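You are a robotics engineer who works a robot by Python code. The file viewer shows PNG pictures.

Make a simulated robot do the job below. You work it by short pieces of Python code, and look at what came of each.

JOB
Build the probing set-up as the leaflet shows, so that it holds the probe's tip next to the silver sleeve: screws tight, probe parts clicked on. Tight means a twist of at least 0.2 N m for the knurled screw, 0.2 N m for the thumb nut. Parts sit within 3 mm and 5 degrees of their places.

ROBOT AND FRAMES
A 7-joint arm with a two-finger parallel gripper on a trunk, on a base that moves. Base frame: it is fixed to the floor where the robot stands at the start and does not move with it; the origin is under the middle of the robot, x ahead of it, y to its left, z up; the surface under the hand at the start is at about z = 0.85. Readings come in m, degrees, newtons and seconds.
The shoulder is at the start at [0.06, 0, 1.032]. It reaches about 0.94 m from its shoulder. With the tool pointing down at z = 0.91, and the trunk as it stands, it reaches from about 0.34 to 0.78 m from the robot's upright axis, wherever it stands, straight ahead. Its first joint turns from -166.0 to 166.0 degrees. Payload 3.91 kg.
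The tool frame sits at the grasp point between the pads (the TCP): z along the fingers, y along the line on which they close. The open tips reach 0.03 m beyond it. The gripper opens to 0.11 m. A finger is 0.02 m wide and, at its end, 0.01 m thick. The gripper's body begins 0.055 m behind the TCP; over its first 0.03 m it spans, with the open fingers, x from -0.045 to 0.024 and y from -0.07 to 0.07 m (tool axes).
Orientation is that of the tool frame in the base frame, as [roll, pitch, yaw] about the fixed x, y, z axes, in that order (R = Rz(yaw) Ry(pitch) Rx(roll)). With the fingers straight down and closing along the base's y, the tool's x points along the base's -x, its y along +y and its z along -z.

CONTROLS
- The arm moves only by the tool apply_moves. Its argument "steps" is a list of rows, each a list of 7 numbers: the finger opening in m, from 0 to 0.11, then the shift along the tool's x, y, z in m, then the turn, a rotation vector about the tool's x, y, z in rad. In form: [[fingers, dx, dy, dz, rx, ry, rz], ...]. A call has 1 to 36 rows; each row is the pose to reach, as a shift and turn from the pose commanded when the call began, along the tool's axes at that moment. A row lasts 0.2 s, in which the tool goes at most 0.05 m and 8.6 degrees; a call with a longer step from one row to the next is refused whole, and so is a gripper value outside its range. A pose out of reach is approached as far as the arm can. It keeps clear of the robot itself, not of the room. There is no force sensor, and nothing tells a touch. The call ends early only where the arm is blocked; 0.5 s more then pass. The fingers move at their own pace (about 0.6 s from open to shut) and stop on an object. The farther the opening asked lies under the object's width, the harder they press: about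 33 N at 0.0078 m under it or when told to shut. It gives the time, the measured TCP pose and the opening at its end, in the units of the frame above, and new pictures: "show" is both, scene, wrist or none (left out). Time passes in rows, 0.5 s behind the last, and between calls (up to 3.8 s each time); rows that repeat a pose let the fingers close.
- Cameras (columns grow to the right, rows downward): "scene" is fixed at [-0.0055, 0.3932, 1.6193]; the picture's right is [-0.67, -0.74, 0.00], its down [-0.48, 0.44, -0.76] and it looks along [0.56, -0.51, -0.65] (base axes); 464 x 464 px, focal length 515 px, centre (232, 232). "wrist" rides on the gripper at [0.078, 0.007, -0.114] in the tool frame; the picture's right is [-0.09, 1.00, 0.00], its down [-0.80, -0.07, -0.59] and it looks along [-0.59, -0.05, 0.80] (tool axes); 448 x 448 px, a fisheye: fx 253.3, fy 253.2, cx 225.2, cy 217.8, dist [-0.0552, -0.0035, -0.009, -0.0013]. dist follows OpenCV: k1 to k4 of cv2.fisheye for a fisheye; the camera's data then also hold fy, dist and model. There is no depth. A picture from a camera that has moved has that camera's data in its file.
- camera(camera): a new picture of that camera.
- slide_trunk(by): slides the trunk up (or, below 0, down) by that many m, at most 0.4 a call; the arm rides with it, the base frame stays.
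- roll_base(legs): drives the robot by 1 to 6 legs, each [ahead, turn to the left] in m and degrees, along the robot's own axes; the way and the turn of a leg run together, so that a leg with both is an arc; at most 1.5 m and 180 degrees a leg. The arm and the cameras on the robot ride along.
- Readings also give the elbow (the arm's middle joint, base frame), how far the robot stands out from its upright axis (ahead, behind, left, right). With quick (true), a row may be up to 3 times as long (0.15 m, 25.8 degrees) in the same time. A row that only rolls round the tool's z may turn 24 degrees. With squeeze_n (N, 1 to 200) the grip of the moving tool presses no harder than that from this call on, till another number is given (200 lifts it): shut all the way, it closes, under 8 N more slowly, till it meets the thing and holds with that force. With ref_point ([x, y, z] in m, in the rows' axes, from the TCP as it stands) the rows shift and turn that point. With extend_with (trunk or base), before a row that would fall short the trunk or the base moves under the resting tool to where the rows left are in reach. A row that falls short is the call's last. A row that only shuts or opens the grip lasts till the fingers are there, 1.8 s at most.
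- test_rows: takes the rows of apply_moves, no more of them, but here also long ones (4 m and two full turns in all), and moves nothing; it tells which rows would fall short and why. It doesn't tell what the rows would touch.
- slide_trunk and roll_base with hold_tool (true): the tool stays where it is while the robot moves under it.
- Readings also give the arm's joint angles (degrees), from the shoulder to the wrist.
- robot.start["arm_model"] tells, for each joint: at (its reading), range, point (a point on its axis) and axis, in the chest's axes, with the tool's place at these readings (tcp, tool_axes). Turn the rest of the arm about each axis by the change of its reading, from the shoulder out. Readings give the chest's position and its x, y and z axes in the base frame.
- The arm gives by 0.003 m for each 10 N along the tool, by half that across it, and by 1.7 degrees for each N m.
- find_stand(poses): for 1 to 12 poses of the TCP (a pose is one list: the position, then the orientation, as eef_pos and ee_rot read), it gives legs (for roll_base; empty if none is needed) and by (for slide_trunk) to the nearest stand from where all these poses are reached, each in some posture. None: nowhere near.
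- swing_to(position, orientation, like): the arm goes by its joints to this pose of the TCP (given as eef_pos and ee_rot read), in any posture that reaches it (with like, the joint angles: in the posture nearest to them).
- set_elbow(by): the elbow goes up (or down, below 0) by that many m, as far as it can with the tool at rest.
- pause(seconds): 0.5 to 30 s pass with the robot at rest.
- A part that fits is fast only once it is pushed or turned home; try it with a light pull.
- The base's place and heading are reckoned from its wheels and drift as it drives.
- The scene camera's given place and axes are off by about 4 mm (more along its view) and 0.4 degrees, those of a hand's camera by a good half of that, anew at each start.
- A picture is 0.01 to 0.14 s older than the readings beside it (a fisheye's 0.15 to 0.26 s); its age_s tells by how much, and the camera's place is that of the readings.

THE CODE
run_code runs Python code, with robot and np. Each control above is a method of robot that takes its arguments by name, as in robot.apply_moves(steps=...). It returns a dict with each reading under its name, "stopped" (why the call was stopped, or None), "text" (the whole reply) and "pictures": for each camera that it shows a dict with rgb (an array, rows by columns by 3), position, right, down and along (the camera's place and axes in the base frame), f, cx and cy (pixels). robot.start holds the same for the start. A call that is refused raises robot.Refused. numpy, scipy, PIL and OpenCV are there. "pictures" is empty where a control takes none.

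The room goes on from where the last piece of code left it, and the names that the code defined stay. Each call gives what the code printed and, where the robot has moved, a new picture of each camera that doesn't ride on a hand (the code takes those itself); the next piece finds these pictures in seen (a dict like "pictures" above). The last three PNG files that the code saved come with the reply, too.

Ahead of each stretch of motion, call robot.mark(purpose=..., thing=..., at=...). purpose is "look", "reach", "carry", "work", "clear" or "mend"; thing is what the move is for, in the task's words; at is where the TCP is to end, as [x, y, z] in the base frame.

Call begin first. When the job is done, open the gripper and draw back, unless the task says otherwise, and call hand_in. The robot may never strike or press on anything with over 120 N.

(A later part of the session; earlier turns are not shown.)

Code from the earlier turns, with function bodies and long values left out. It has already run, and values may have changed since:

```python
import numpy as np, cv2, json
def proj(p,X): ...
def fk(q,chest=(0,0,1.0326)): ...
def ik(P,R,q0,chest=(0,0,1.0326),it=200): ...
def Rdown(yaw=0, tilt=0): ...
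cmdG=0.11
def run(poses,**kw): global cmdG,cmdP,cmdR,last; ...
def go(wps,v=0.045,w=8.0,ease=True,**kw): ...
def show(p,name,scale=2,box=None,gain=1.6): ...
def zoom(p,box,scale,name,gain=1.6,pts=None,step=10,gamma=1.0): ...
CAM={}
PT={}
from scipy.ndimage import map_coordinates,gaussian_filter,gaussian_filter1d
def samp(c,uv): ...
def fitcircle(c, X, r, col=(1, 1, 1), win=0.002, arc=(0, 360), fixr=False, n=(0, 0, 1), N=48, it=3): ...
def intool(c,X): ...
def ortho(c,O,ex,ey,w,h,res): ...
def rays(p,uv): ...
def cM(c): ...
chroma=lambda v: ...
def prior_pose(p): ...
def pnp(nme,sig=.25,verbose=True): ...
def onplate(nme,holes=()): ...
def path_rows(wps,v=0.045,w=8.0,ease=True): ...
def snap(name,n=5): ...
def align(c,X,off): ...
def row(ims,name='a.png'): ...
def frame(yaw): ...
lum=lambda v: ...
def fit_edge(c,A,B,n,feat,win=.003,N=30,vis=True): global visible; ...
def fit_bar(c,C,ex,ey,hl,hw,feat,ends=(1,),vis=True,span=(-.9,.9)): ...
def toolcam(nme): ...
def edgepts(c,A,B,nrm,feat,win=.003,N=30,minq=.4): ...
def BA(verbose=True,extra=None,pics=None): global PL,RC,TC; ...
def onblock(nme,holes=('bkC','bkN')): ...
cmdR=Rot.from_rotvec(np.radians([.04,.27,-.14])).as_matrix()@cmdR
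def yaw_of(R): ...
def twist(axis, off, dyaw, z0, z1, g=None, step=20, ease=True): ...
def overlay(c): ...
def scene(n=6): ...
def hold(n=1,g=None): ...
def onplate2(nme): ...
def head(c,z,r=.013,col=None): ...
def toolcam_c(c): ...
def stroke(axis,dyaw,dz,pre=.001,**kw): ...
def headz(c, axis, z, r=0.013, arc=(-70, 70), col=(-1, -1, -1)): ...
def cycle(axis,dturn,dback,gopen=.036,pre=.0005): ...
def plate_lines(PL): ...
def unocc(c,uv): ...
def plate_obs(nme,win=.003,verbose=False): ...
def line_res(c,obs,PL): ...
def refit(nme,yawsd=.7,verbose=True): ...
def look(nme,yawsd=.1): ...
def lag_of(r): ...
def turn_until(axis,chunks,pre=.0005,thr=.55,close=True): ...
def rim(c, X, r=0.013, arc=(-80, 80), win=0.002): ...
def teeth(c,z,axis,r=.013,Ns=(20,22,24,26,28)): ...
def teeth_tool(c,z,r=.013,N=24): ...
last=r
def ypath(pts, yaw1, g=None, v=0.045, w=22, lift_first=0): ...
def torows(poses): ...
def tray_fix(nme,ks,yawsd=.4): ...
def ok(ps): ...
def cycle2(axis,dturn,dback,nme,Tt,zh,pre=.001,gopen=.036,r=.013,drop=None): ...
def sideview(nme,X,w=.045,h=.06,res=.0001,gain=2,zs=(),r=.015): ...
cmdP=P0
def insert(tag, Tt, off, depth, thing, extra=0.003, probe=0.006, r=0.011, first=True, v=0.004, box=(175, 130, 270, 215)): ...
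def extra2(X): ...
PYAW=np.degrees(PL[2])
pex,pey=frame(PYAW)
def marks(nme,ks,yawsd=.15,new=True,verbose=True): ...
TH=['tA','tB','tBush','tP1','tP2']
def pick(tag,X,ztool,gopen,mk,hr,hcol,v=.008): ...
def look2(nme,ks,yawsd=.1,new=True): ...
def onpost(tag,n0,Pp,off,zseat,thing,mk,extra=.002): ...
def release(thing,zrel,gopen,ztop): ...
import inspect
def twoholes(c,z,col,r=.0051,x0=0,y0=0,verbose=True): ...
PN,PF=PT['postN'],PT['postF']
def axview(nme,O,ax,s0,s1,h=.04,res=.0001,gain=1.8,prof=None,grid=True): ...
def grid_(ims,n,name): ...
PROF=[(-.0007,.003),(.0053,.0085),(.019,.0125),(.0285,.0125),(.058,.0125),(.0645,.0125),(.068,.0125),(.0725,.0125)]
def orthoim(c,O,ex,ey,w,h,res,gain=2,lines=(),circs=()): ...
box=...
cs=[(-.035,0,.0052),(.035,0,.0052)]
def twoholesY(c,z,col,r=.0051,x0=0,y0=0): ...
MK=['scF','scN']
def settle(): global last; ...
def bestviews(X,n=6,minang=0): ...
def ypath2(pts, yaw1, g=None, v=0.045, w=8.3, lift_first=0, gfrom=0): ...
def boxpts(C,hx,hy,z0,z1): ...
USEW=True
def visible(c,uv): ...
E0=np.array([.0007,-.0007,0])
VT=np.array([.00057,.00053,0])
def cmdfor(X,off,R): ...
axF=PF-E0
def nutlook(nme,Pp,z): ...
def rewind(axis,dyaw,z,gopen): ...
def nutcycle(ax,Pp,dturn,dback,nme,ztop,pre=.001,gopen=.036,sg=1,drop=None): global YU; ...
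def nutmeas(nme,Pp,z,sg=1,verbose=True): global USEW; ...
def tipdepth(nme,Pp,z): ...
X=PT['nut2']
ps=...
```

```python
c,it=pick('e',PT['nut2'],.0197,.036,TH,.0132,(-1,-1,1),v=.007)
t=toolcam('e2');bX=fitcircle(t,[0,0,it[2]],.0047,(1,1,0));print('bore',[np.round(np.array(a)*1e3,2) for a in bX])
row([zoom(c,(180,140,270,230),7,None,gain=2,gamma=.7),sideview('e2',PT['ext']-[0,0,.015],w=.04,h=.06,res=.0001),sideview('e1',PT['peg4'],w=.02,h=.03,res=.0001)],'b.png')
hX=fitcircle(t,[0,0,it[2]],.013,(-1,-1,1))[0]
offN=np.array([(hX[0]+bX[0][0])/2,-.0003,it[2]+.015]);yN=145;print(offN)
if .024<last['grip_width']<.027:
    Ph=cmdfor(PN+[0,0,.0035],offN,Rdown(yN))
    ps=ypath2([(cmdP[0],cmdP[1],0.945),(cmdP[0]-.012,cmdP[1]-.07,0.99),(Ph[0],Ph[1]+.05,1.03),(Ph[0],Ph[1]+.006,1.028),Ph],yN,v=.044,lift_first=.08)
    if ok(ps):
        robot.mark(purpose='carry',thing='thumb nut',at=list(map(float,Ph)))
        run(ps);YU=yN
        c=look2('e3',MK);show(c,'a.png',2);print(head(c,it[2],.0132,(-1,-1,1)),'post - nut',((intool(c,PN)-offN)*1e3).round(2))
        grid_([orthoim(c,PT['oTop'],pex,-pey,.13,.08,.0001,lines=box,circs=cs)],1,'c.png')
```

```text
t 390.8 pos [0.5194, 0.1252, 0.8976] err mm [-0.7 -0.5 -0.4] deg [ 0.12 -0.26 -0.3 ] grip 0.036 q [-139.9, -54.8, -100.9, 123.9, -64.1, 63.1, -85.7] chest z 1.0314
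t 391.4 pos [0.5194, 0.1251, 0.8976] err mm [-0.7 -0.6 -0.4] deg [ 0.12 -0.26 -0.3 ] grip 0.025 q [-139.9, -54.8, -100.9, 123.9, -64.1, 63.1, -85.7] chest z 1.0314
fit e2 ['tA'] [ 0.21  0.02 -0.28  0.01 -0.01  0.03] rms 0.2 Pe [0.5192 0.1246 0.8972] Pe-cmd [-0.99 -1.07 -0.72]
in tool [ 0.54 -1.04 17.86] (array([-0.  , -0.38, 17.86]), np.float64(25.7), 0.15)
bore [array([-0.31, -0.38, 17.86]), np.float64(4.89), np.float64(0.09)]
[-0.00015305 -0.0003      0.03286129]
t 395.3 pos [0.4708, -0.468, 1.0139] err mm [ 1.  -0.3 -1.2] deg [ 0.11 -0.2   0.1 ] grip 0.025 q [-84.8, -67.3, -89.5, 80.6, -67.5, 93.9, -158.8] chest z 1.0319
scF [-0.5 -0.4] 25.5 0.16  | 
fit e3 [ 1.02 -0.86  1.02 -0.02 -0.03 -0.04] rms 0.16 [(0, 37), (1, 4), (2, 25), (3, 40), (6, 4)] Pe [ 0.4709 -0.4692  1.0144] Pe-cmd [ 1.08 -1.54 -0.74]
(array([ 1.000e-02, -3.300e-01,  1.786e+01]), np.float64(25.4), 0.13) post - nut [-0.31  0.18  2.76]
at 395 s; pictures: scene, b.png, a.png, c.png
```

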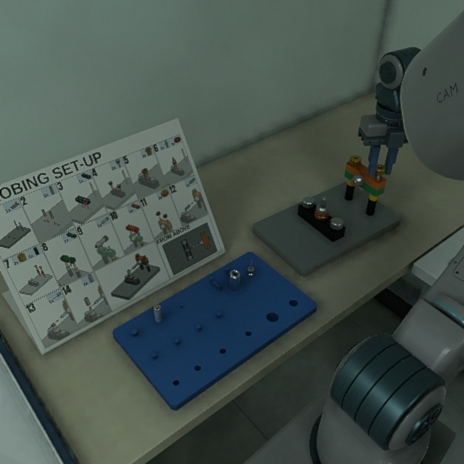

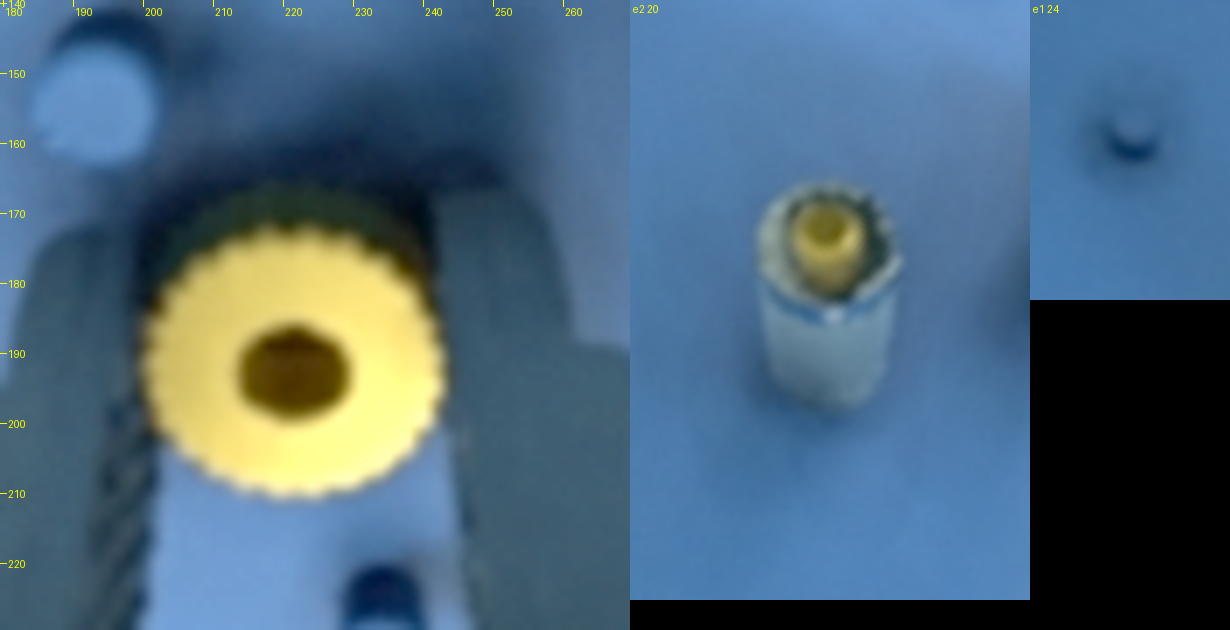

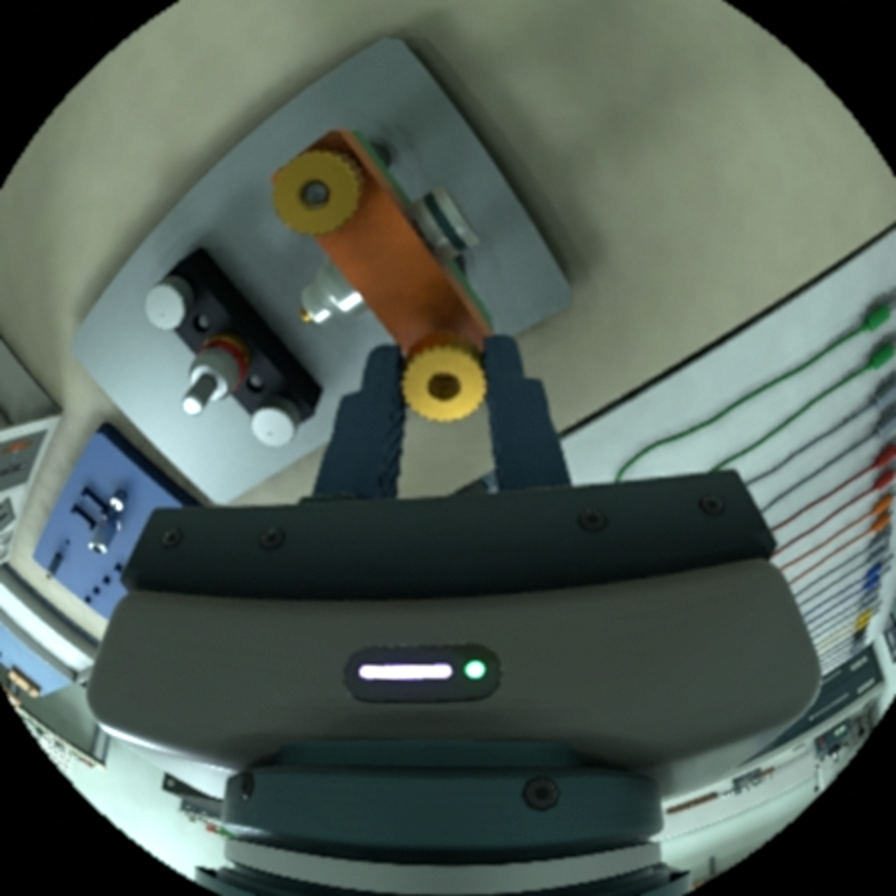

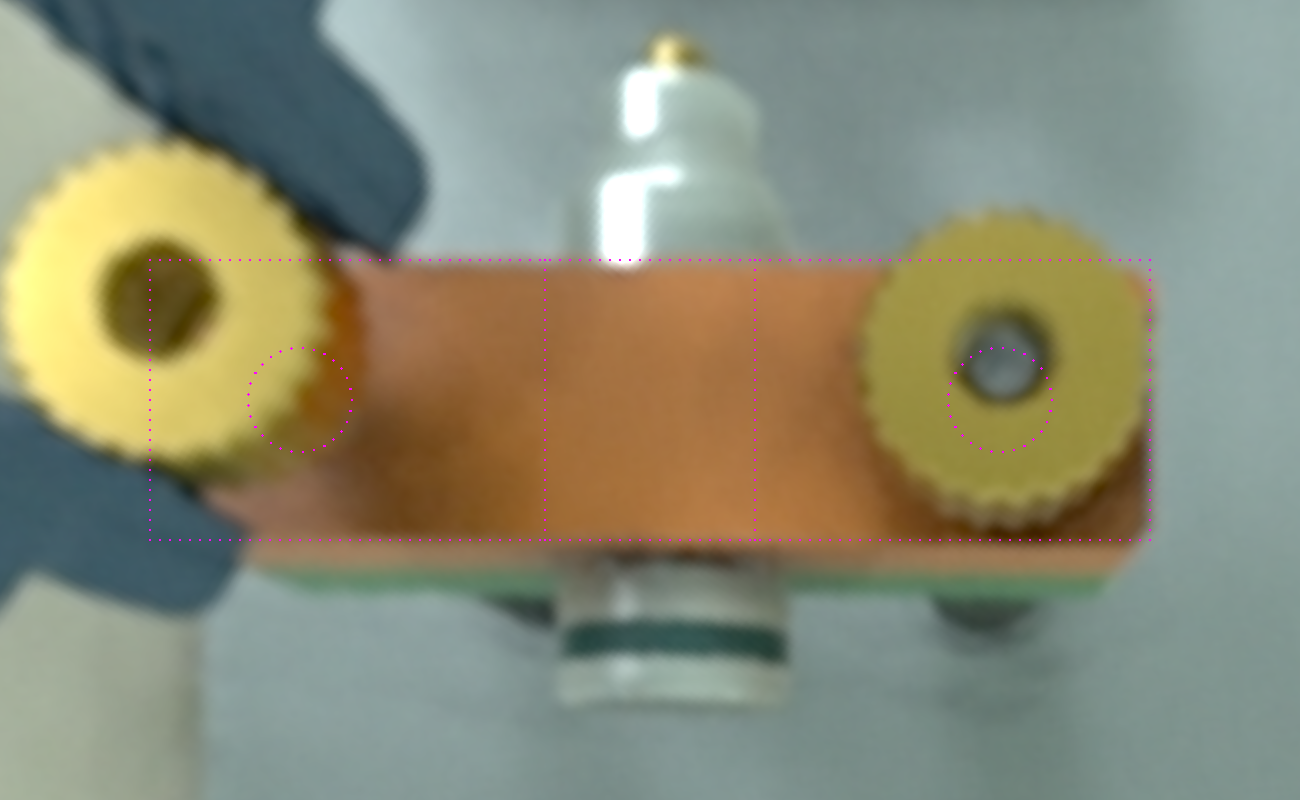

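```python
robot.mark(purpose='work',thing='thumb nut',at=[float(PN[0]),float(PN[1]),1.0])
Pa=align(c,PN,offN);Pa[:2]=.5*(Pa[:2]+cmdP[:2])
go([(Pa+[0,0,.001],None,None),(Pa-[0,0,.0055],None,None,.0022)])
c=look2('e4',MK);h=intool(c,PN)-offN;print('post - nut',(h*1e3).round(2),head(c,.0182,.0132,(-1,-1,1)))
if h[2]<-.003:
    axN=PN-E0;z0=PN[2]+offN[2]-.0085
    ps=[(np.array([*cmdP[:2],z0+.001]),cmdR.copy(),0.0)]+twist(axN,(offN+VT)[:2],-330,z0,z0-.0012,g=0.0,step=20)
    if ok(ps):
        r=run(ps,quick=True);YU=yN-330
        c=look2('e5',MK,.7);h=intool(c,PN)-offN;print('post - nut',(h*1e3).round(2))
    row([zoom(CAM[k],(180,125,270,225),6,None,gain=2,gamma=.7) for k in('e4','e5')])
```

```text
t 396.5 pos [0.4696, -0.4684, 1.0069] err mm [-0.1 -0.8  0.1] deg [ 0.05 -0.28  0.1 ] grip 0.025 q [-84.5, -67.7, -89.8, 81.3, -67.9, 93.2, -158.5] chest z 1.0308
scF [-0.5 -0.1] 25.3 0.15  | 
fit e4 [ 0.74 -0.87  0.02 -0.04 -0.01 -0.05] rms 0.14 [(0, 37), (1, 3), (2, 24), (3, 40), (6, 4)] Pe [ 0.4702 -0.4695  1.0067] Pe-cmd [ 0.52 -1.85 -0.14]
post - nut [ 0.1  -0.51 -4.9 ] (array([-0.09, -0.38, 18.2 ]), np.float64(25.46), 0.12)
t 401.0 pos [0.4691, -0.4675, 1.0056] err mm [-0.5  0.3  3.7] deg [-0.22 -0.18  0.1 ] grip 0.025 q [-95.6, -42.9, -130.3, 81.4, -33.4, 70.8, 153.4] chest z 1.0307
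scF [-0.2 -0.5] 25.7 0.16  | scN [ 0.2 -0.3] 25.6 0.16  | 
fit e5 [ 1.38 -1.41 -0.07 -0.09 -0.03  0.13] rms 0.22 [(0, 38), (1, 23), (2, 32), (3, 25), (6, 4)] Pe [ 0.4706 -0.4694  1.0056] Pe-cmd [ 0.94 -1.62  3.66]
post - nut [ 0.17 -0.5  -6.04]
at 401 s; pictures: scene, a.png
```

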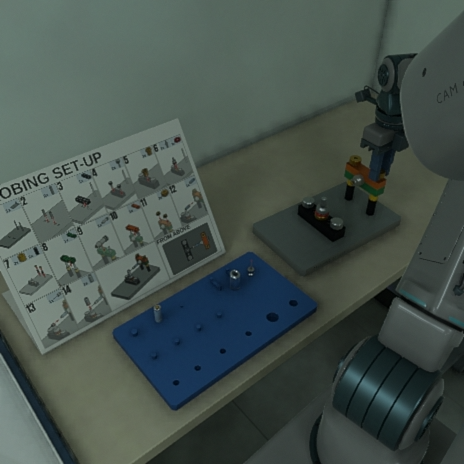

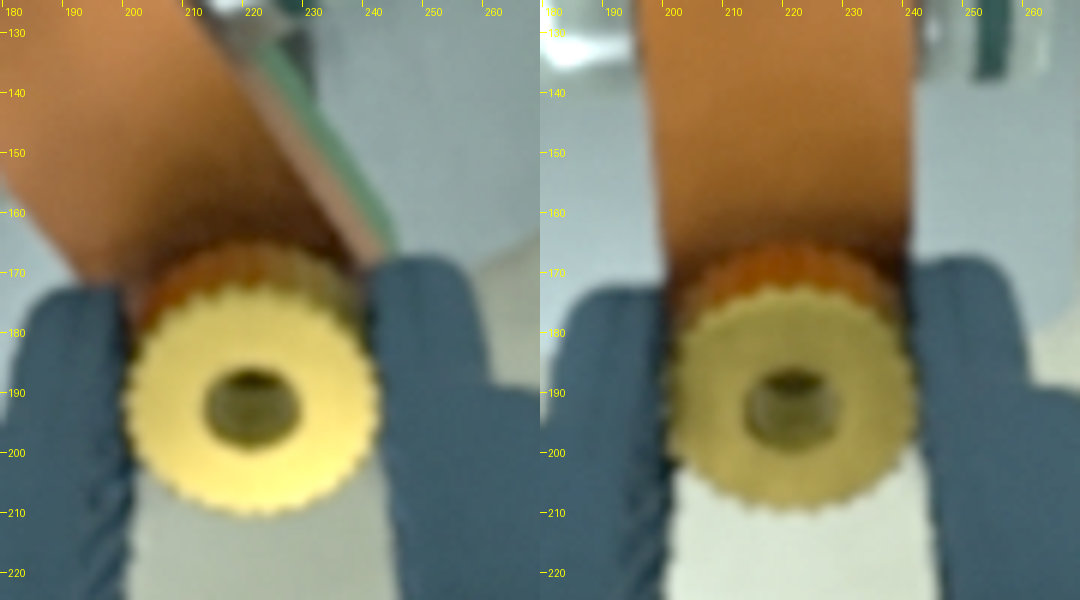

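```python
def nutmeas(nme,Pp,z,sg=1,verbose=True):
    c=CAM[nme]
    Xr,rr,er=fitcircle(c,[PF[0],PF[1],.982],.0128,(0,-1,.3),win=.002,N=96);sh=Xr-[PF[0],PF[1],.982]
    X,r_,e=fitcircle(c,[Pp[0],Pp[1],z],.0128,(-1,-1,.5),win=.002,N=96)
    Xc=X-sh
    d=X-np.array(c['position']);L=np.linalg.norm(d[:2]);s=(Xc[:2]-Pp[:2])@d[:2]/L;zb=z+s*-d[2]/L
    th=np.linspace(0,2*np.pi,720,endpoint=False);D=np.c_[np.cos(th),np.sin(th),0*th];out=[]
    for XX,r0 in((X,r_),(Xr,rr)):
        rs=r0+np.linspace(-.0006,.0006,5)
        v=samp(c,proj(c,(XX+rs[None,:,None]*D[:,None,:]).reshape(-1,3)).reshape(720,5,2)).mean(1)@np.array([.5,1,-.5])
        v=v-gaussian_filter1d(v,12,mode='wrap');zz=(v*np.exp(24j*th)).mean();out.append((round(float(abs(zz)),1),round(float(np.degrees(np.angle(zz))/24%15),1)))
    if verbose: print(nme,'ref shift',(sh*1e3).round(2),'r',round(r_*1e3,2),'top z',round(zb,4),'teeth near/far',out)
    return zb
ps=rewind(axN,337.5,1.0056,.036);assert ok(ps);run(ps);YU+=337.5
look2('e6',MK,.7);z=nutmeas('e6',PN,.9865)
for i,k in enumerate(('e7','e8','e9')):
    z_=nutcycle(axN,PN,337.5,337.5,k,.9853-i*.0012)
    if z-z_<.0003: print('did not sink');break
    z=z_
grid_([orthoim(CAM[k],[PN[0],PN[1],.9845],pex,-pey,.07,.045,.0001,circs=[(0,0,.013),(0,0,.0047)]) for k in('e6','e7','e8','e9') if k in CAM],2,'a.png')
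```

```text
t 405.1 pos [0.4695, -0.467, 1.0051] err mm [-0.5  1.1 -0.5] deg [-0.09  0.05  0.1 ] grip 0.0361 q [-84.7, -69.7, -87.8, 81.4, -70.2, 95.0, -165.1] chest z 1.0339
scF [-0.3  0. ] 25.6 0.16  | scN [ 0.5 -0.3] 24.9 0.16  | 
fit e6 [ 0.46 -2.36  0.37 -0.03 -0.02 -0.55] rms 0.19 [(0, 37), (1, 10), (2, 29), (3, 40), (6, 4)] Pe [ 0.4701 -0.4696  1.0052] Pe-cmd [ 0.06 -1.54 -0.42]
e6 ref shift [-0.07 -0.32  0.  ] r 12.68 top z 0.9884 teeth near/far [(3.5, 13.8), (1.1, 12.6)]
t 409.5 pos [0.4698, -0.4694, 1.0032] err mm [-0.2 -1.3 -0.2] deg [ 0.09 -0.11 -0.2 ] grip 0.0259 q [-96.0, -42.7, -131.2, 81.3, -32.7, 70.7, 153.2] chest z 1.0306
t 413.9 pos [0.4703, -0.468, 1.0031] err mm [ 0.3  0.1 -1.3] deg [0.09 0.18 0.  ] grip 0.0358 q [-84.8, -69.2, -88.4, 81.2, -69.6, 94.7, -165.4] chest z 1.0317
scF [-0.2 -0.3] 25.6 0.12  | scN [ 0.5 -0.3] 24.9 0.17  | 
fit e7 [ 0.52 -1.05  0.39 -0.05 -0.03  0.03] rms 0.2 [(0, 38), (1, 10), (2, 29), (3, 40), (6, 4)] Pe [ 0.4708 -0.4698  1.0041] Pe-cmd [ 0.81 -1.72 -0.29]
e7 ref shift [ 0.16 -0.66  0.  ] r 12.67 top z 0.987 teeth near/far [(3.2, 6.9), (1.1, 12.4)]
t 418.3 pos [0.4704, -0.4693, 1.0019] err mm [ 0.4 -1.2 -0.4] deg [-0.13 -0.29 -0.4 ] grip 0.0256 q [-94.7, -43.6, -128.7, 81.6, -34.6, 71.0, 154.9] chest z 1.0311
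t 422.4 pos [0.4704, -0.4677, 1.0017] err mm [ 0.4  0.4 -1.6] deg [ 0.04 -0.13  0.1 ] grip 0.0353 q [-84.6, -70.5, -87.2, 81.7, -71.1, 95.4, -164.9] chest z 1.0333
scF [-0.5 -0.2] 25.4 0.14  | scN [ 0.5 -0.6] 24.6 0.15 x | 
fit e8 [ 0.77 -1.34  0.12 -0.04 -0.01 -0.76] rms 0.16 [(0, 38), (1, 7), (2, 30), (3, 40), (6, 4)] Pe [ 0.4706 -0.4693  1.0023] Pe-cmd [ 0.53 -1.24 -0.92]
e8 ref shift [ 0.07 -0.51  0.  ] r 12.65 top z 0.9858 teeth near/far [(3.7, 12.9), (1.3, 12.0)]
t 426.9 pos [0.4688, -0.4688, 1.0005] err mm [-1.2 -0.7 -0.6] deg [-0.2   0.02 -0.4 ] grip 0.0248 q [-95.2, -43.5, -129.5, 81.6, -34.4, 70.8, 154.6] chest z 1.0316
t 431.2 pos [0.4697, -0.4686, 1.0017] err mm [-0.3 -0.5 -0.4] deg [0.05 0.09 0.  ] grip 0.0359 q [-84.7, -69.9, -87.9, 81.5, -70.4, 94.9, -165.0] chest z 1.0318
scF [-0.2 -0.4] 25.4 0.16  | scN [ 0.5 -0.5] 24.9 0.14  | 
fit e9 [ 1.01 -0.52  0.73 -0.03 -0.03 -0.01] rms 0.19 [(0, 38), (1, 9), (2, 29), (3, 39), (6, 4)] Pe [ 0.4706 -0.4693  1.0022] Pe-cmd [ 0.6  -1.23  0.15]
e9 ref shift [ 0.18 -0.61  0.  ] r 12.62 top z 0.9849 teeth near/far [(3.2, 8.3), (1.1, 12.2)]
at 431 s; pictures: scene, a.png
```

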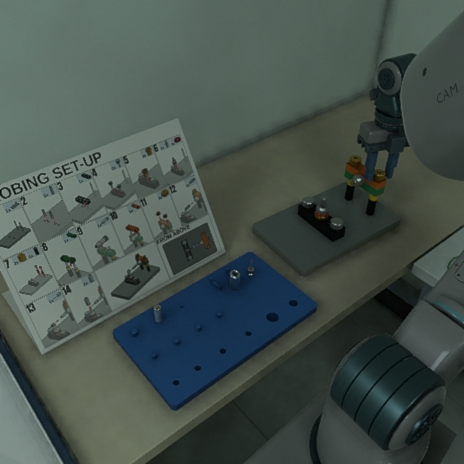

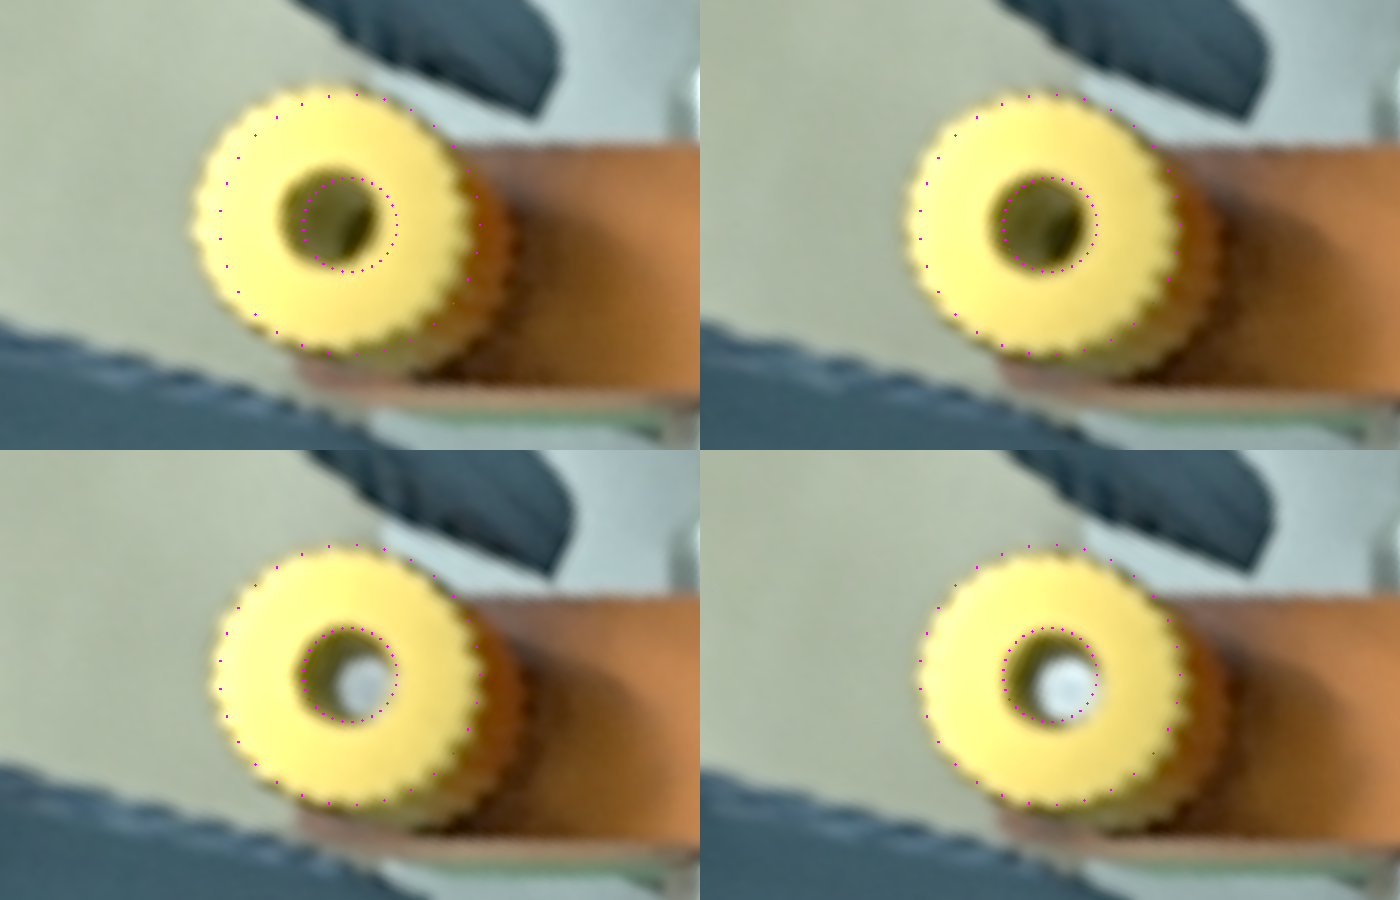

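```python
z_=nutcycle(axN,PN,157.5,157.5,'e10',.9828,drop=.0002)
for k in('e8','e9','e10'): tipdepth(k,PN,.9835)
grid_([orthoim(CAM[k],[PN[0],PN[1],.9835],pex,-pey,.07,.045,.0001,circs=[(0,0,.013),(0,0,.0047)]) for k in('e9','e10') if k in CAM],2,'a.png')
```

```text
t 434.0 pos [0.4698, -0.4696, 1.0002] err mm [-0.2 -1.5 -0.3] deg [-0.22 -0.28  0.4 ] grip 0.0261 q [-86.5, -55.4, -107.2, 82.1, -52.9, 80.3, -15.2] chest z 1.0328
t 436.7 pos [0.4701, -0.4694, 1.0013] err mm [ 0.1 -1.3 -0.6] deg [ 0.22 -0.    0.1 ] grip 0.0359 q [-84.7, -69.9, -87.8, 81.3, -70.1, 94.9, -165.3] chest z 1.0325
scF [-0.2 -0.2] 25.4 0.16  | scN [ 0.4 -0.4] 24.9 0.15  | 
fit e10 [ 0.49 -0.45  0.   -0.05 -0.01  0.02] rms 0.19 [(0, 37), (1, 10), (2, 29), (3, 40), (6, 4)] Pe [ 0.4707 -0.4695  1.0018] Pe-cmd [ 0.62 -1.39 -0.05]
e10 ref shift [ 0.22 -0.63  0.  ] r 12.67 top z 0.9844 teeth near/far [(2.9, 13.0), (1.1, 12.1)]
e8 tip offset [ 2.15 -0.81] area 1400.0 depth 3.84
e9 tip offset [ 1.85 -0.87] area 2116.0 depth 3.42
e10 tip offset [ 1.59 -0.72] area 2340.0 depth 2.93
at 437 s; pictures: scene, a.png
```

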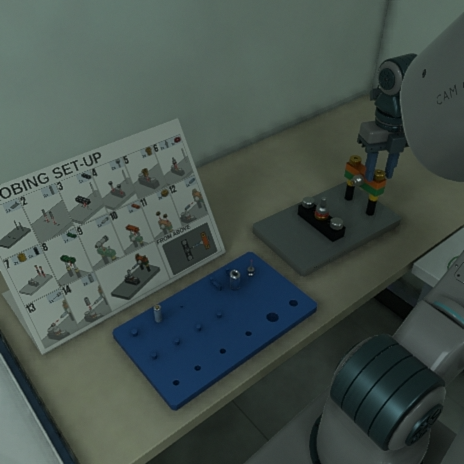

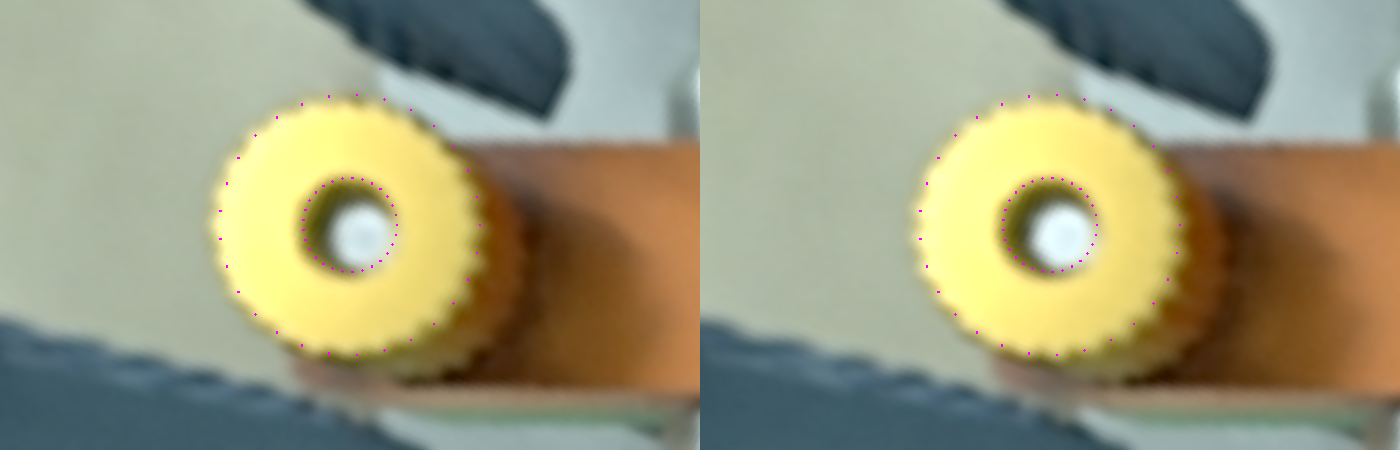

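```python
z_=nutcycle(axN,PN,82.5,82.5,'e11',.9828,drop=0)
for k in('e10','e11'): tipdepth(k,PN,.9835)
grid_([orthoim(CAM[k],[PN[0],PN[1],.9835],pex,-pey,.07,.045,.0001,circs=[(0,0,.013),(0,0,.0047)]) for k in('e10','e11') if k in CAM],2,'a.png')
```

```text
t 438.7 pos [0.472, -0.4678, 1.0004] err mm [ 2.   0.3 -0.2] deg [ 0.15 -0.16  0.8 ] grip 0.0257 q [-84.8, -63.6, -96.2, 81.9, -62.8, 87.9, -86.0] chest z 1.0335
t 440.6 pos [0.471, -0.4684, 1.001] err mm [ 1.  -0.3 -0.9] deg [ 0.13 -0.18  0.1 ] grip 0.0361 q [-84.6, -70.3, -87.6, 81.7, -70.7, 94.8, -164.9] chest z 1.0332
scF [-0.4 -0.1] 25.5 0.18  | 
fit e11 [ 1.57 -1.74 -0.39 -0.09 -0.02 -0.62] rms 0.17 [(0, 38), (1, 6), (2, 30), (3, 40), (6, 4)] Pe [ 0.4723 -0.4696  1.0009] Pe-cmd [ 2.24 -1.56 -0.94]
e11 ref shift [ 0.04 -0.66  0.  ] r 12.62 top z 0.9841 teeth near/far [(3.0, 12.0), (0.9, 12.4)]
e10 tip offset [ 1.59 -0.72] area 2340.0 depth 2.93
e11 tip offset [ 1.66 -0.78] area 2281.0 depth 3.02
at 441 s; pictures: scene, a.png
```

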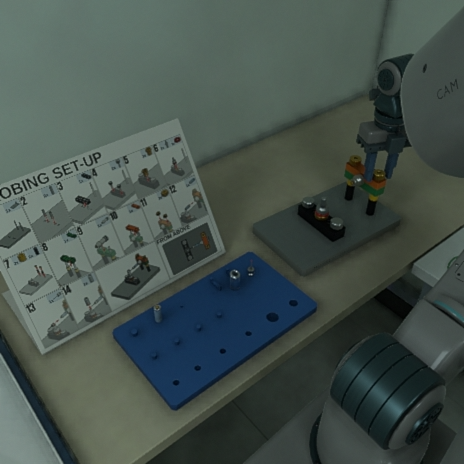

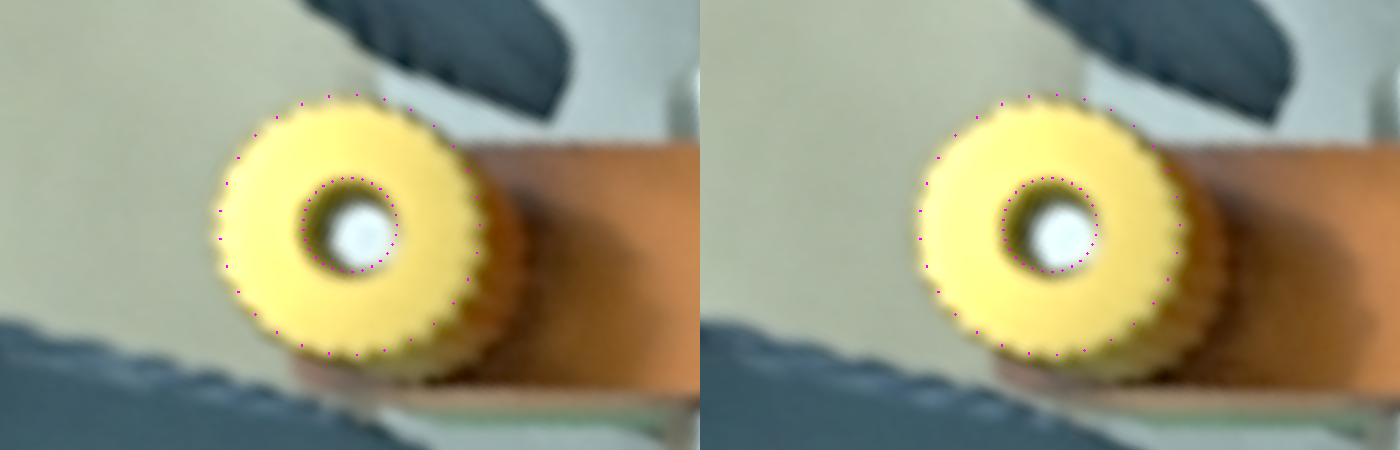

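```python
E=PT['ext'].copy();S=PT['ruby'].copy()
PE=[(0,.007),(.031,.007),(.0364,.003)]
ims=[axview(k,[E[0],E[1],.8644],[0,0,1],-.008,.046,h=.022,res=.0001,prof=PE) for k in['J2','J1','N1','R1','e2','Y2']]
grid_(ims,2,'a.png')
ks=bestviews(S-[0,0,.02],8);print(ks)
PS=[(0,.007),(.010,.007),(.0365,.0015)]
ims=[axview(k,[S[0],S[1],.8644],[0,0,1],-.008,.046,h=.022,res=.0001,prof=PS) for k in['H2','H1','L2','L1','C1','B1','A2','s2']]
grid_(ims,2,'b.png')
PP=PT['pW']+.0435*pey
ims=[axview(k,PP,-pey,-.008,.04,h=.03,res=.0001,prof=PROF[:4]) for k in['e3','e7','e11','e5','d9','d15']]
grid_(ims,3,'c.png')
```

```text
['b2', 'b1', 'L2', 'L3', 'H2', 'H3', 'L1', 'H1']
at 441 s; pictures: a.png, b.png, c.png
```

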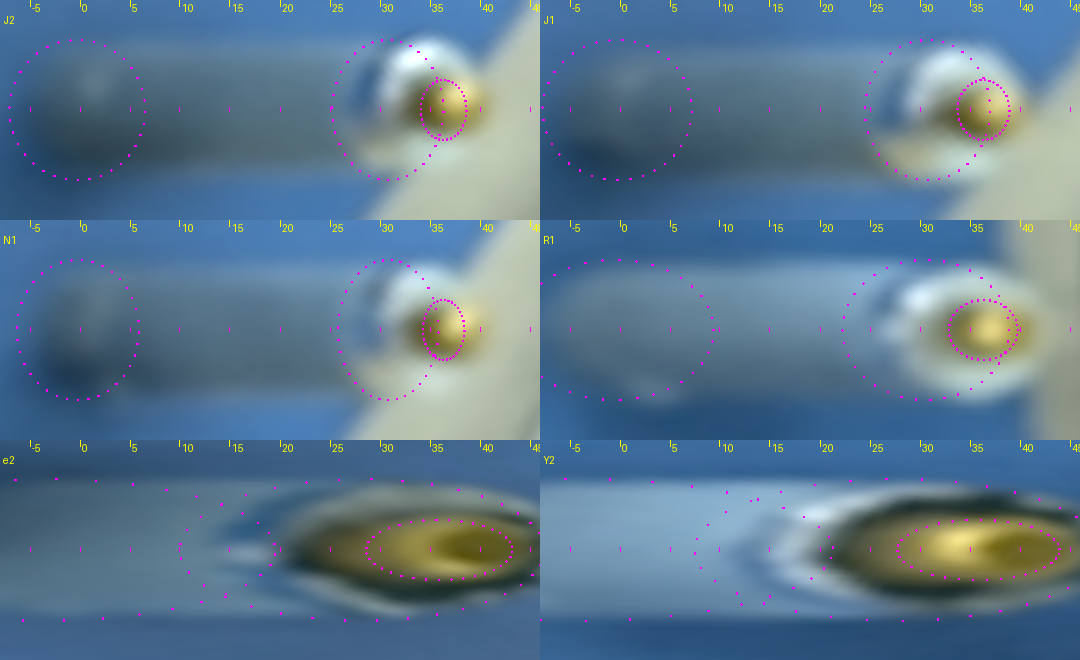

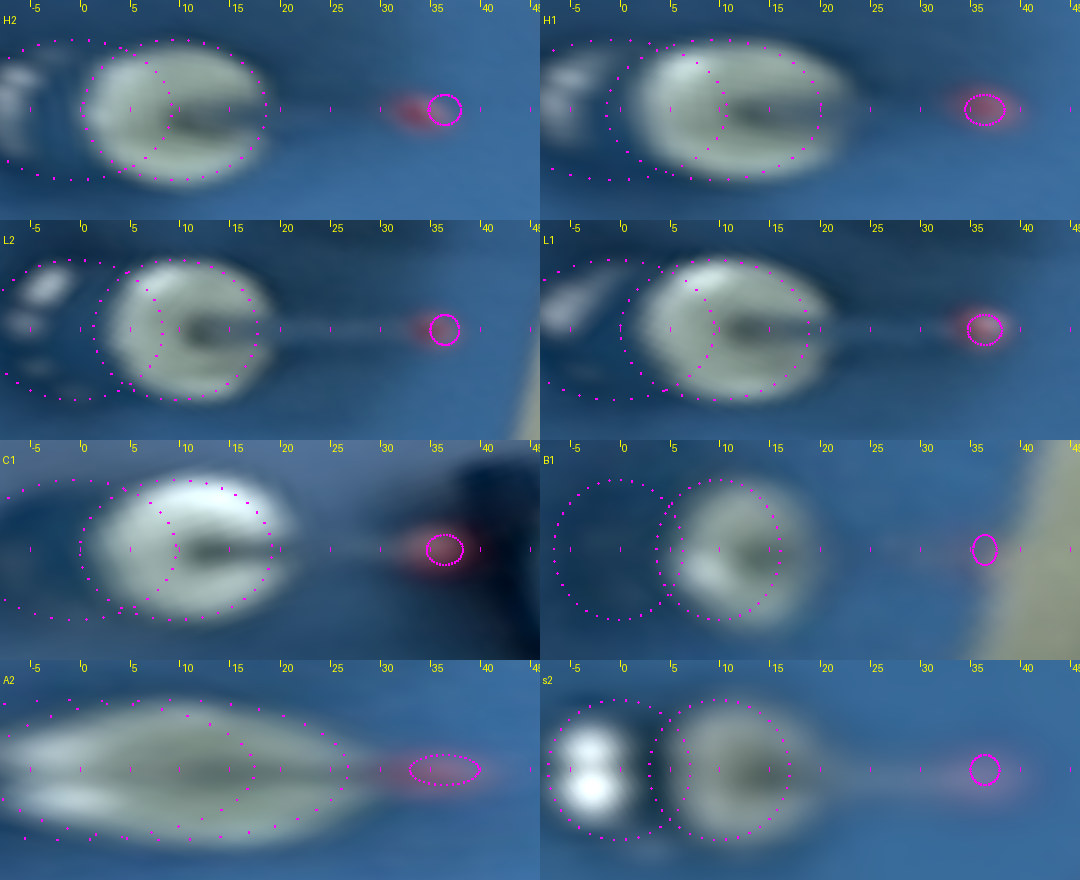

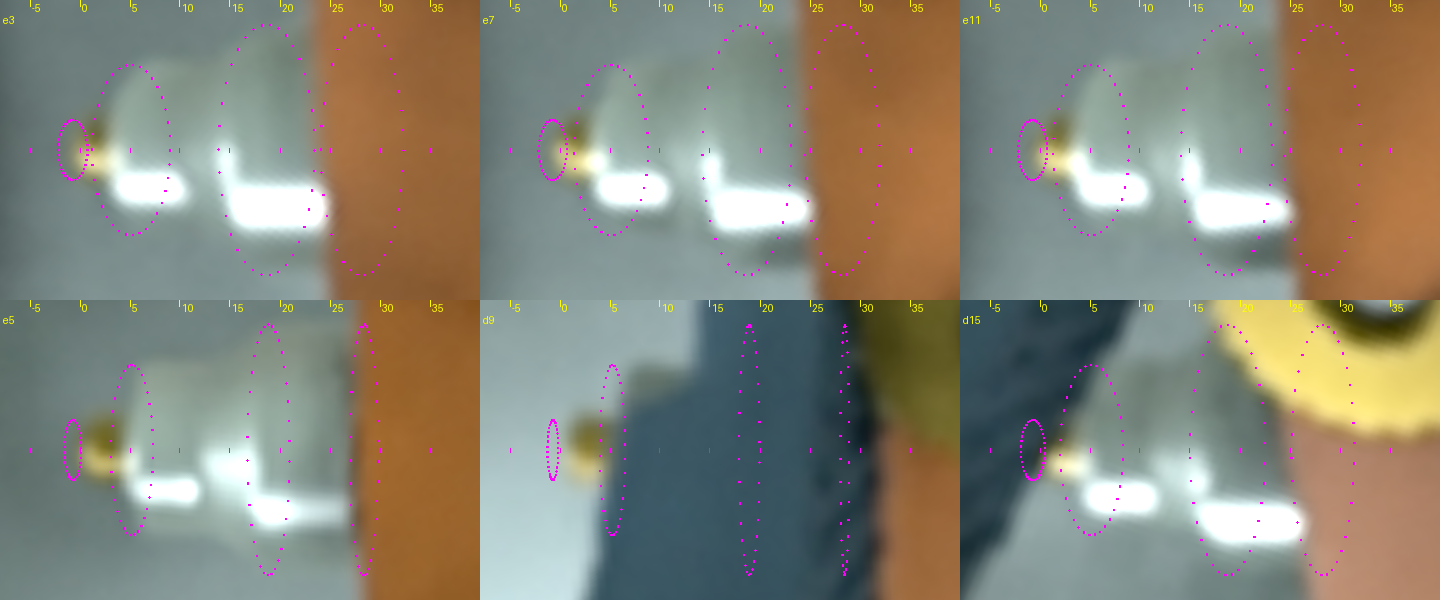

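```python
TU=0.
def tpath(pts,yaw1,tilt1,g=None,v=.04,w=14,yr=(0,1),tr=(0,1),gfrom=0,start=None):
    P0,y0,t0,g0=(cmdP,YU,TU,cmdG) if start is None else start
    P=np.array([P0]+[np.array(p,float) for p in pts]);s=np.r_[0,np.cumsum(np.linalg.norm(np.diff(P,axis=0),axis=1))]
    m=max(s[-1]/v,np.hypot(abs(yaw1-y0)/(yr[1]-yr[0]),abs(tilt1-t0)/(tr[1]-tr[0]))/w);wt=[.5]+[1.]*max(0,int(np.ceil(m-1.3)))+[.6,.2,.02];ts=np.cumsum(wt)/sum(wt)
    out=[]
    for t in ts:
        p=np.array([np.interp(t*s[-1],s,P[:,k]) for k in range(3)]);u=np.clip((t-yr[0])/(yr[1]-yr[0]),0,1);k=np.clip((t-tr[0])/(tr[1]-tr[0]),0,1)
        out.append((p,Rdown(y0+(yaw1-y0)*u,t0+(tilt1-t0)*k),g0 if (g is None or t<gfrom) else g))
    return out
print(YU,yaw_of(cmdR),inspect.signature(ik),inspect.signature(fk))
A=np.array([1,0,-1])/np.sqrt(2);G0=np.array([0,-.0002,.020])
PLUG=PT['pW']+.0431*pey;NOSE=PT['pW']+.0377*pey
yI=PYAW-90;RI=Rdown(yI,45);print(RI@A,pey)
offE=G0-.018*A
for yp in(-97,-120,-140):
    Rp=Rdown(yp,-45);Pp=np.array([E[0],E[1],.8644])-Rp@offE;Pi=NOSE+.010*pey-RI@offE
    ps=tpath([(cmdP[0],cmdP[1],1.035),(0.49,-0.40,1.04),Pp+[0,-.05,.08],Pp+[0,0,.03],Pp],yp,-45,v=.06,w=25,yr=(.08,.85),tr=(.4,.9))
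    ps+=tpath([Pp+[0,0,.06],Pi+[0,.06,.05],Pi],yI,45,v=.06,w=25,tr=(.1,.9),start=(Pp,yp,-45,.03))
    print(yp,len(ps),Pp.round(3),Pi.round(3),robot.test_rows(steps=torows(ps))['text'][:600])
```

```text
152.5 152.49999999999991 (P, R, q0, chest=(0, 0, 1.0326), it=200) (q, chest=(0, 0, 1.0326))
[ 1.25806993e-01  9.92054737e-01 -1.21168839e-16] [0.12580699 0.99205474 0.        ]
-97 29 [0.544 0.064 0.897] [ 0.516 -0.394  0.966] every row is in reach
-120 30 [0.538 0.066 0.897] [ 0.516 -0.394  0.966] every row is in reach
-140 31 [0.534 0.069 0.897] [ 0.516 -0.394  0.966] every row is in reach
at 441 s; pictures: scene
```

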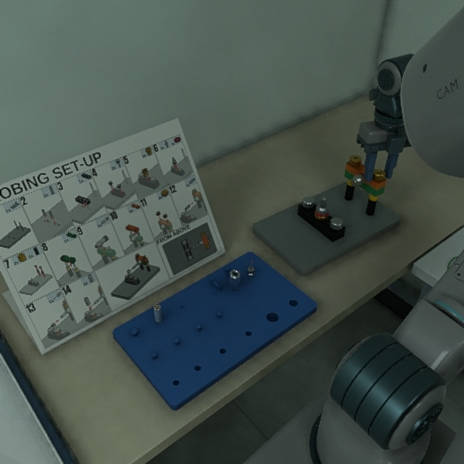

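```python
for yp in(-97,-120):
    Rp=Rdown(yp,-45);Pp=np.array([E[0],E[1],.8644])-Rp@offE;Pi=NOSE+.010*pey-RI@offE
    ps=tpath([(cmdP[0],cmdP[1],1.035),(0.49,-0.40,1.04),Pp+[0,-.05,.08],Pp+[0,0,.03],Pp],yp,-45,v=.06,w=15,yr=(.08,.85),tr=(.4,.9));n1=len(ps)
    ps+=tpath([Pp+[0,0,.06],Pi+[0,.06,.05],Pi],yI,45,v=.06,w=15,tr=(.1,.9),start=(Pp,yp,-45,.03))
    q=np.array(last['joint angles'],float)
    for i,(P,R,g) in enumerate(ps):
        o=ik(P,R,q);q=np.array(o[0] if isinstance(o,tuple) else o)
        if i%4==0 or i in(n1-1,len(ps)-1): print(i,q.round(0))
```

```text
0 [ -97.  -70.  -90.   67.  -71.   98. -167.]
4 [ -98.  -64.  -91.   78.  -64.   94. -119.]
8 [-101.  -55.  -96.   92.  -55.   83.  -51.]
12 [-118.  -47. -111.   93.  -43.   85.   11.]
16 [-127.  -48. -119.   90.  -18.   81.   61.]
20 [-123.  -47. -118.  109.    5.   43.   88.]
24 [-128.  -54. -122.  112.    3.   34.   86.]
25 [-128.  -54. -122.  112.    3.   34.   86.]
28 [-127.  -36. -126.  107.   -3.   49.   93.]
32 [-135.  -28. -147.  100.  -43.   60.  105.]
36 [-129.  -40. -147.   97.  -79.   64.  119.]
37 [-129.  -40. -147.   97.  -79.   64.  119.]
0 [ -97.  -70.  -90.   67.  -71.   97. -167.]
4 [ -98.  -64.  -91.   77.  -65.   95. -122.]
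8 [-100.  -56.  -96.   91.  -56.   84.  -55.]
12 [-113.  -46. -108.   95.  -45.   82.    7.]
16 [-123.  -46. -118.   92.  -22.   79.   58.]
20 [-118.  -39. -118.  112.    4.   42.   95.]
24 [-123.  -47. -118.  124.   11.   12.   99.]
27 [-124.  -49. -120.  124.   10.   10.   97.]
28 [-122.  -46. -117.  123.   11.   15.   98.]
32 [-134.  -27. -142.  104.  -17.   55.  108.]
36 [-132.  -36. -147.   98.  -73.   67.  120.]
39 [-129.  -40. -147.   97.  -79.   64.  119.]
at 441 s; pictures: none, as the robot has not moved
```

```python
CH=np.array(last['chest position']);print(CH)
for yp in(-97,):
    Rp=Rdown(yp,-45);Pp=np.array([E[0],E[1],.8644])-Rp@offE;Pi=NOSE+.010*pey-RI@offE
    ps=tpath([(cmdP[0],cmdP[1],1.035),(0.49,-0.40,1.04),Pp+[0,-.05,.08],Pp+[0,0,.03],Pp],yp,-45,v=.06,w=15,yr=(.08,.85),tr=(.4,.9));n1=len(ps)
    ps+=tpath([Pp+[0,0,.06],Pi+[0,.06,.05],Pi],yI,45,v=.06,w=15,tr=(.1,.9),start=(Pp,yp,-45,.03))
    q=np.array(last['joint angles'],float)
    for i,(P,R,g) in enumerate(ps):
        q,e=ik(P,R,q,CH);pts=fk(q,CH)[2]
        if i%3==0 or i in(n1-1,len(ps)-1): print(i,q.round(0),round(e,5),'elbow',pts[3].round(2),'wrist',pts[5].round(2))
```

```text
[7.4600e-02 4.0000e-04 1.0332e+00]
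0 [ -85.  -69.  -87.   81.  -70.   96. -165.] 0.0 elbow [ 0.14 -0.36  1.17] wrist [ 0.47 -0.47  1.22]
3 [ -85.  -64.  -87.   87.  -64.   94. -135.] 0.0 elbow [ 0.14 -0.34  1.2 ] wrist [ 0.49 -0.41  1.24]
6 [-85. -57. -90.  99. -57.  85. -85.] 0.0 elbow [ 0.15 -0.32  1.24] wrist [ 0.5  -0.33  1.23]
9 [-89. -46. -95. 108. -49.  75. -37.] 0.0 elbow [ 0.17 -0.28  1.29] wrist [ 0.51 -0.25  1.22]
12 [-106.  -38. -108.  108.  -38.   77.    8.] 0.0 elbow [ 0.24 -0.22  1.33] wrist [ 0.56 -0.17  1.21]
15 [-118.  -38. -117.  105.  -19.   77.   45.] 0.0 elbow [ 0.28 -0.2   1.32] wrist [ 0.6  -0.14  1.18]
18 [-116.  -36. -119.  114.    3.   58.   72.] 0.0 elbow [ 0.27 -0.2   1.33] wrist [ 0.56 -0.13  1.15]
21 [-117.  -42. -117.  125.   15.   35.   77.] 0.0 elbow [ 0.28 -0.22  1.3 ] wrist [ 0.53 -0.09  1.08]
24 [-121.  -47. -121.  126.   13.   28.   75.] 0.0 elbow [ 0.31 -0.23  1.28] wrist [ 0.53 -0.08  1.04]
25 [-121.  -47. -121.  126.   13.   28.   75.] 0.0 elbow [ 0.31 -0.23  1.28] wrist [ 0.53 -0.08  1.04]
27 [-117.  -34. -118.  124.   14.   39.   80.] 0.0 elbow [ 0.27 -0.19  1.34] wrist [ 0.53 -0.09  1.12]
30 [-123.  -19. -137.  117.  -14.   51.   91.] 0.0 elbow [ 0.24 -0.11  1.38] wrist [ 0.53 -0.14  1.19]
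33 [-127.  -21. -147.  113.  -58.   55.  111.] 1e-05 elbow [ 0.25 -0.12  1.38] wrist [ 0.53 -0.19  1.18]
36 [-122.  -32. -147.  111.  -81.   57.  124.] 1e-05 elbow [ 0.27 -0.18  1.34] wrist [ 0.53 -0.25  1.11]
37 [-122.  -32. -147.  111.  -82.   57.  124.] 1e-05 elbow [ 0.27 -0.18  1.34] wrist [ 0.53 -0.25  1.11]
at 441 s; pictures: none, as the robot has not moved
```

```python
yp=yI;Rp=Rdown(yp,-45);EB=np.array([E[0],E[1],.8644]);Pp=EB-Rp@offE
ps=tpath([(cmdP[0],cmdP[1],1.035),(0.49,-0.40,1.04),Pp+[0,-.06,.09],Pp+[0,-.004,.04],Pp+[0,0,.022]],yp,-45,g=.028,v=.045,w=13,yr=(.08,.88),tr=(.4,.92),gfrom=.15)
print(len(ps))
if ok(ps):
    robot.mark(purpose='reach',thing='extension',at=list(map(float,Pp)))
    run(ps,quick=True);YU,TU=yp,-45
    c=marks('f1',TH);show(c,'a.png',2)
    print('bottom in tool',(intool(c,EB)*1e3).round(2))
```

```text
28
t 446.5 pos [0.5439, 0.0644, 0.9172] err mm [ 0.4 -0.1 -1.3] deg [ 0.01  0.07 -0.2 ] grip 0.0283 q [-120.0, -43.9, -119.5, 125.9, 15.7, 30.4, 75.8] chest z 1.0317
fit f1 ['tP1', 'tP2'] [ 0.21 -0.62 -0.19 -0.   -0.01  0.07] rms 0.52 Pe [0.5431 0.0639 0.9175] Pe-cmd [-0.39 -0.6  -1.06]
bottom in tool [-27.05   0.2   48.  ]
at 447 s; pictures: scene, a.png
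```

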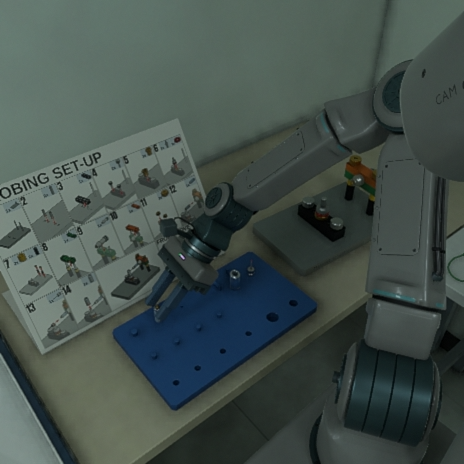

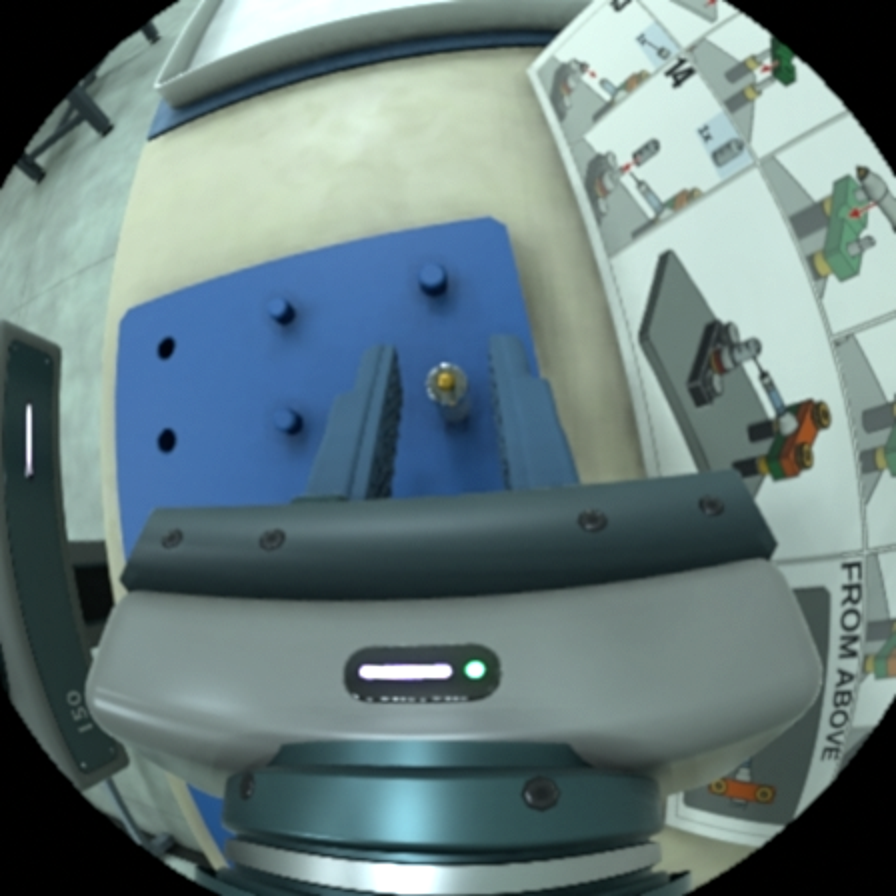

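```python
for k in('f1','e2','e1','Y2','Y1'):
    c_=CAM[k];X,r_,e=fitcircle(c_,[E[0],E[1],.902],.003,(-1,-.5,1.5),win=.0015);X2,r2,e2=fitcircle(c_,[E[0],E[1],.8975],.0065,None,win=.0012)
    print(k,((X-E)*1e3).round(2)[:2],round(r_*2e3,2),round(e*1e3,2),'| rim',((X2-E)*1e3).round(2)[:2],round(r2*2e3,2),round(e2*1e3,2))
row([orthoim(CAM[k],[E[0],E[1],z],pex,-pey,.03,.04,.00008,circs=[(0,0,.0065),(0,0,.003)]) for k,z in(('f1',.8975),('f1',.903),('e2',.8975))])
```

```text
f1 [0.06 0.22] 5.11 0.07 | rim [-0.01  0.48] 13.49 0.16
e2 [-0.28 -0.37] 5.83 0.09 | rim [-0.67 -0.91] 11.4 0.24
e1 [ 0.21 -0.04] 5.8 0.06 | rim [-0.74 -0.22] 10.81 0.21
Y2 [ 0.48 -0.22] 6.09 0.08 | rim [ 0.73 -0.27] 10.45 0.12
Y1 [ 0.38 -0.01] 5.83 0.07 | rim [ 0.55 -0.28] 10.26 0.15
at 447 s; pictures: a.png
```

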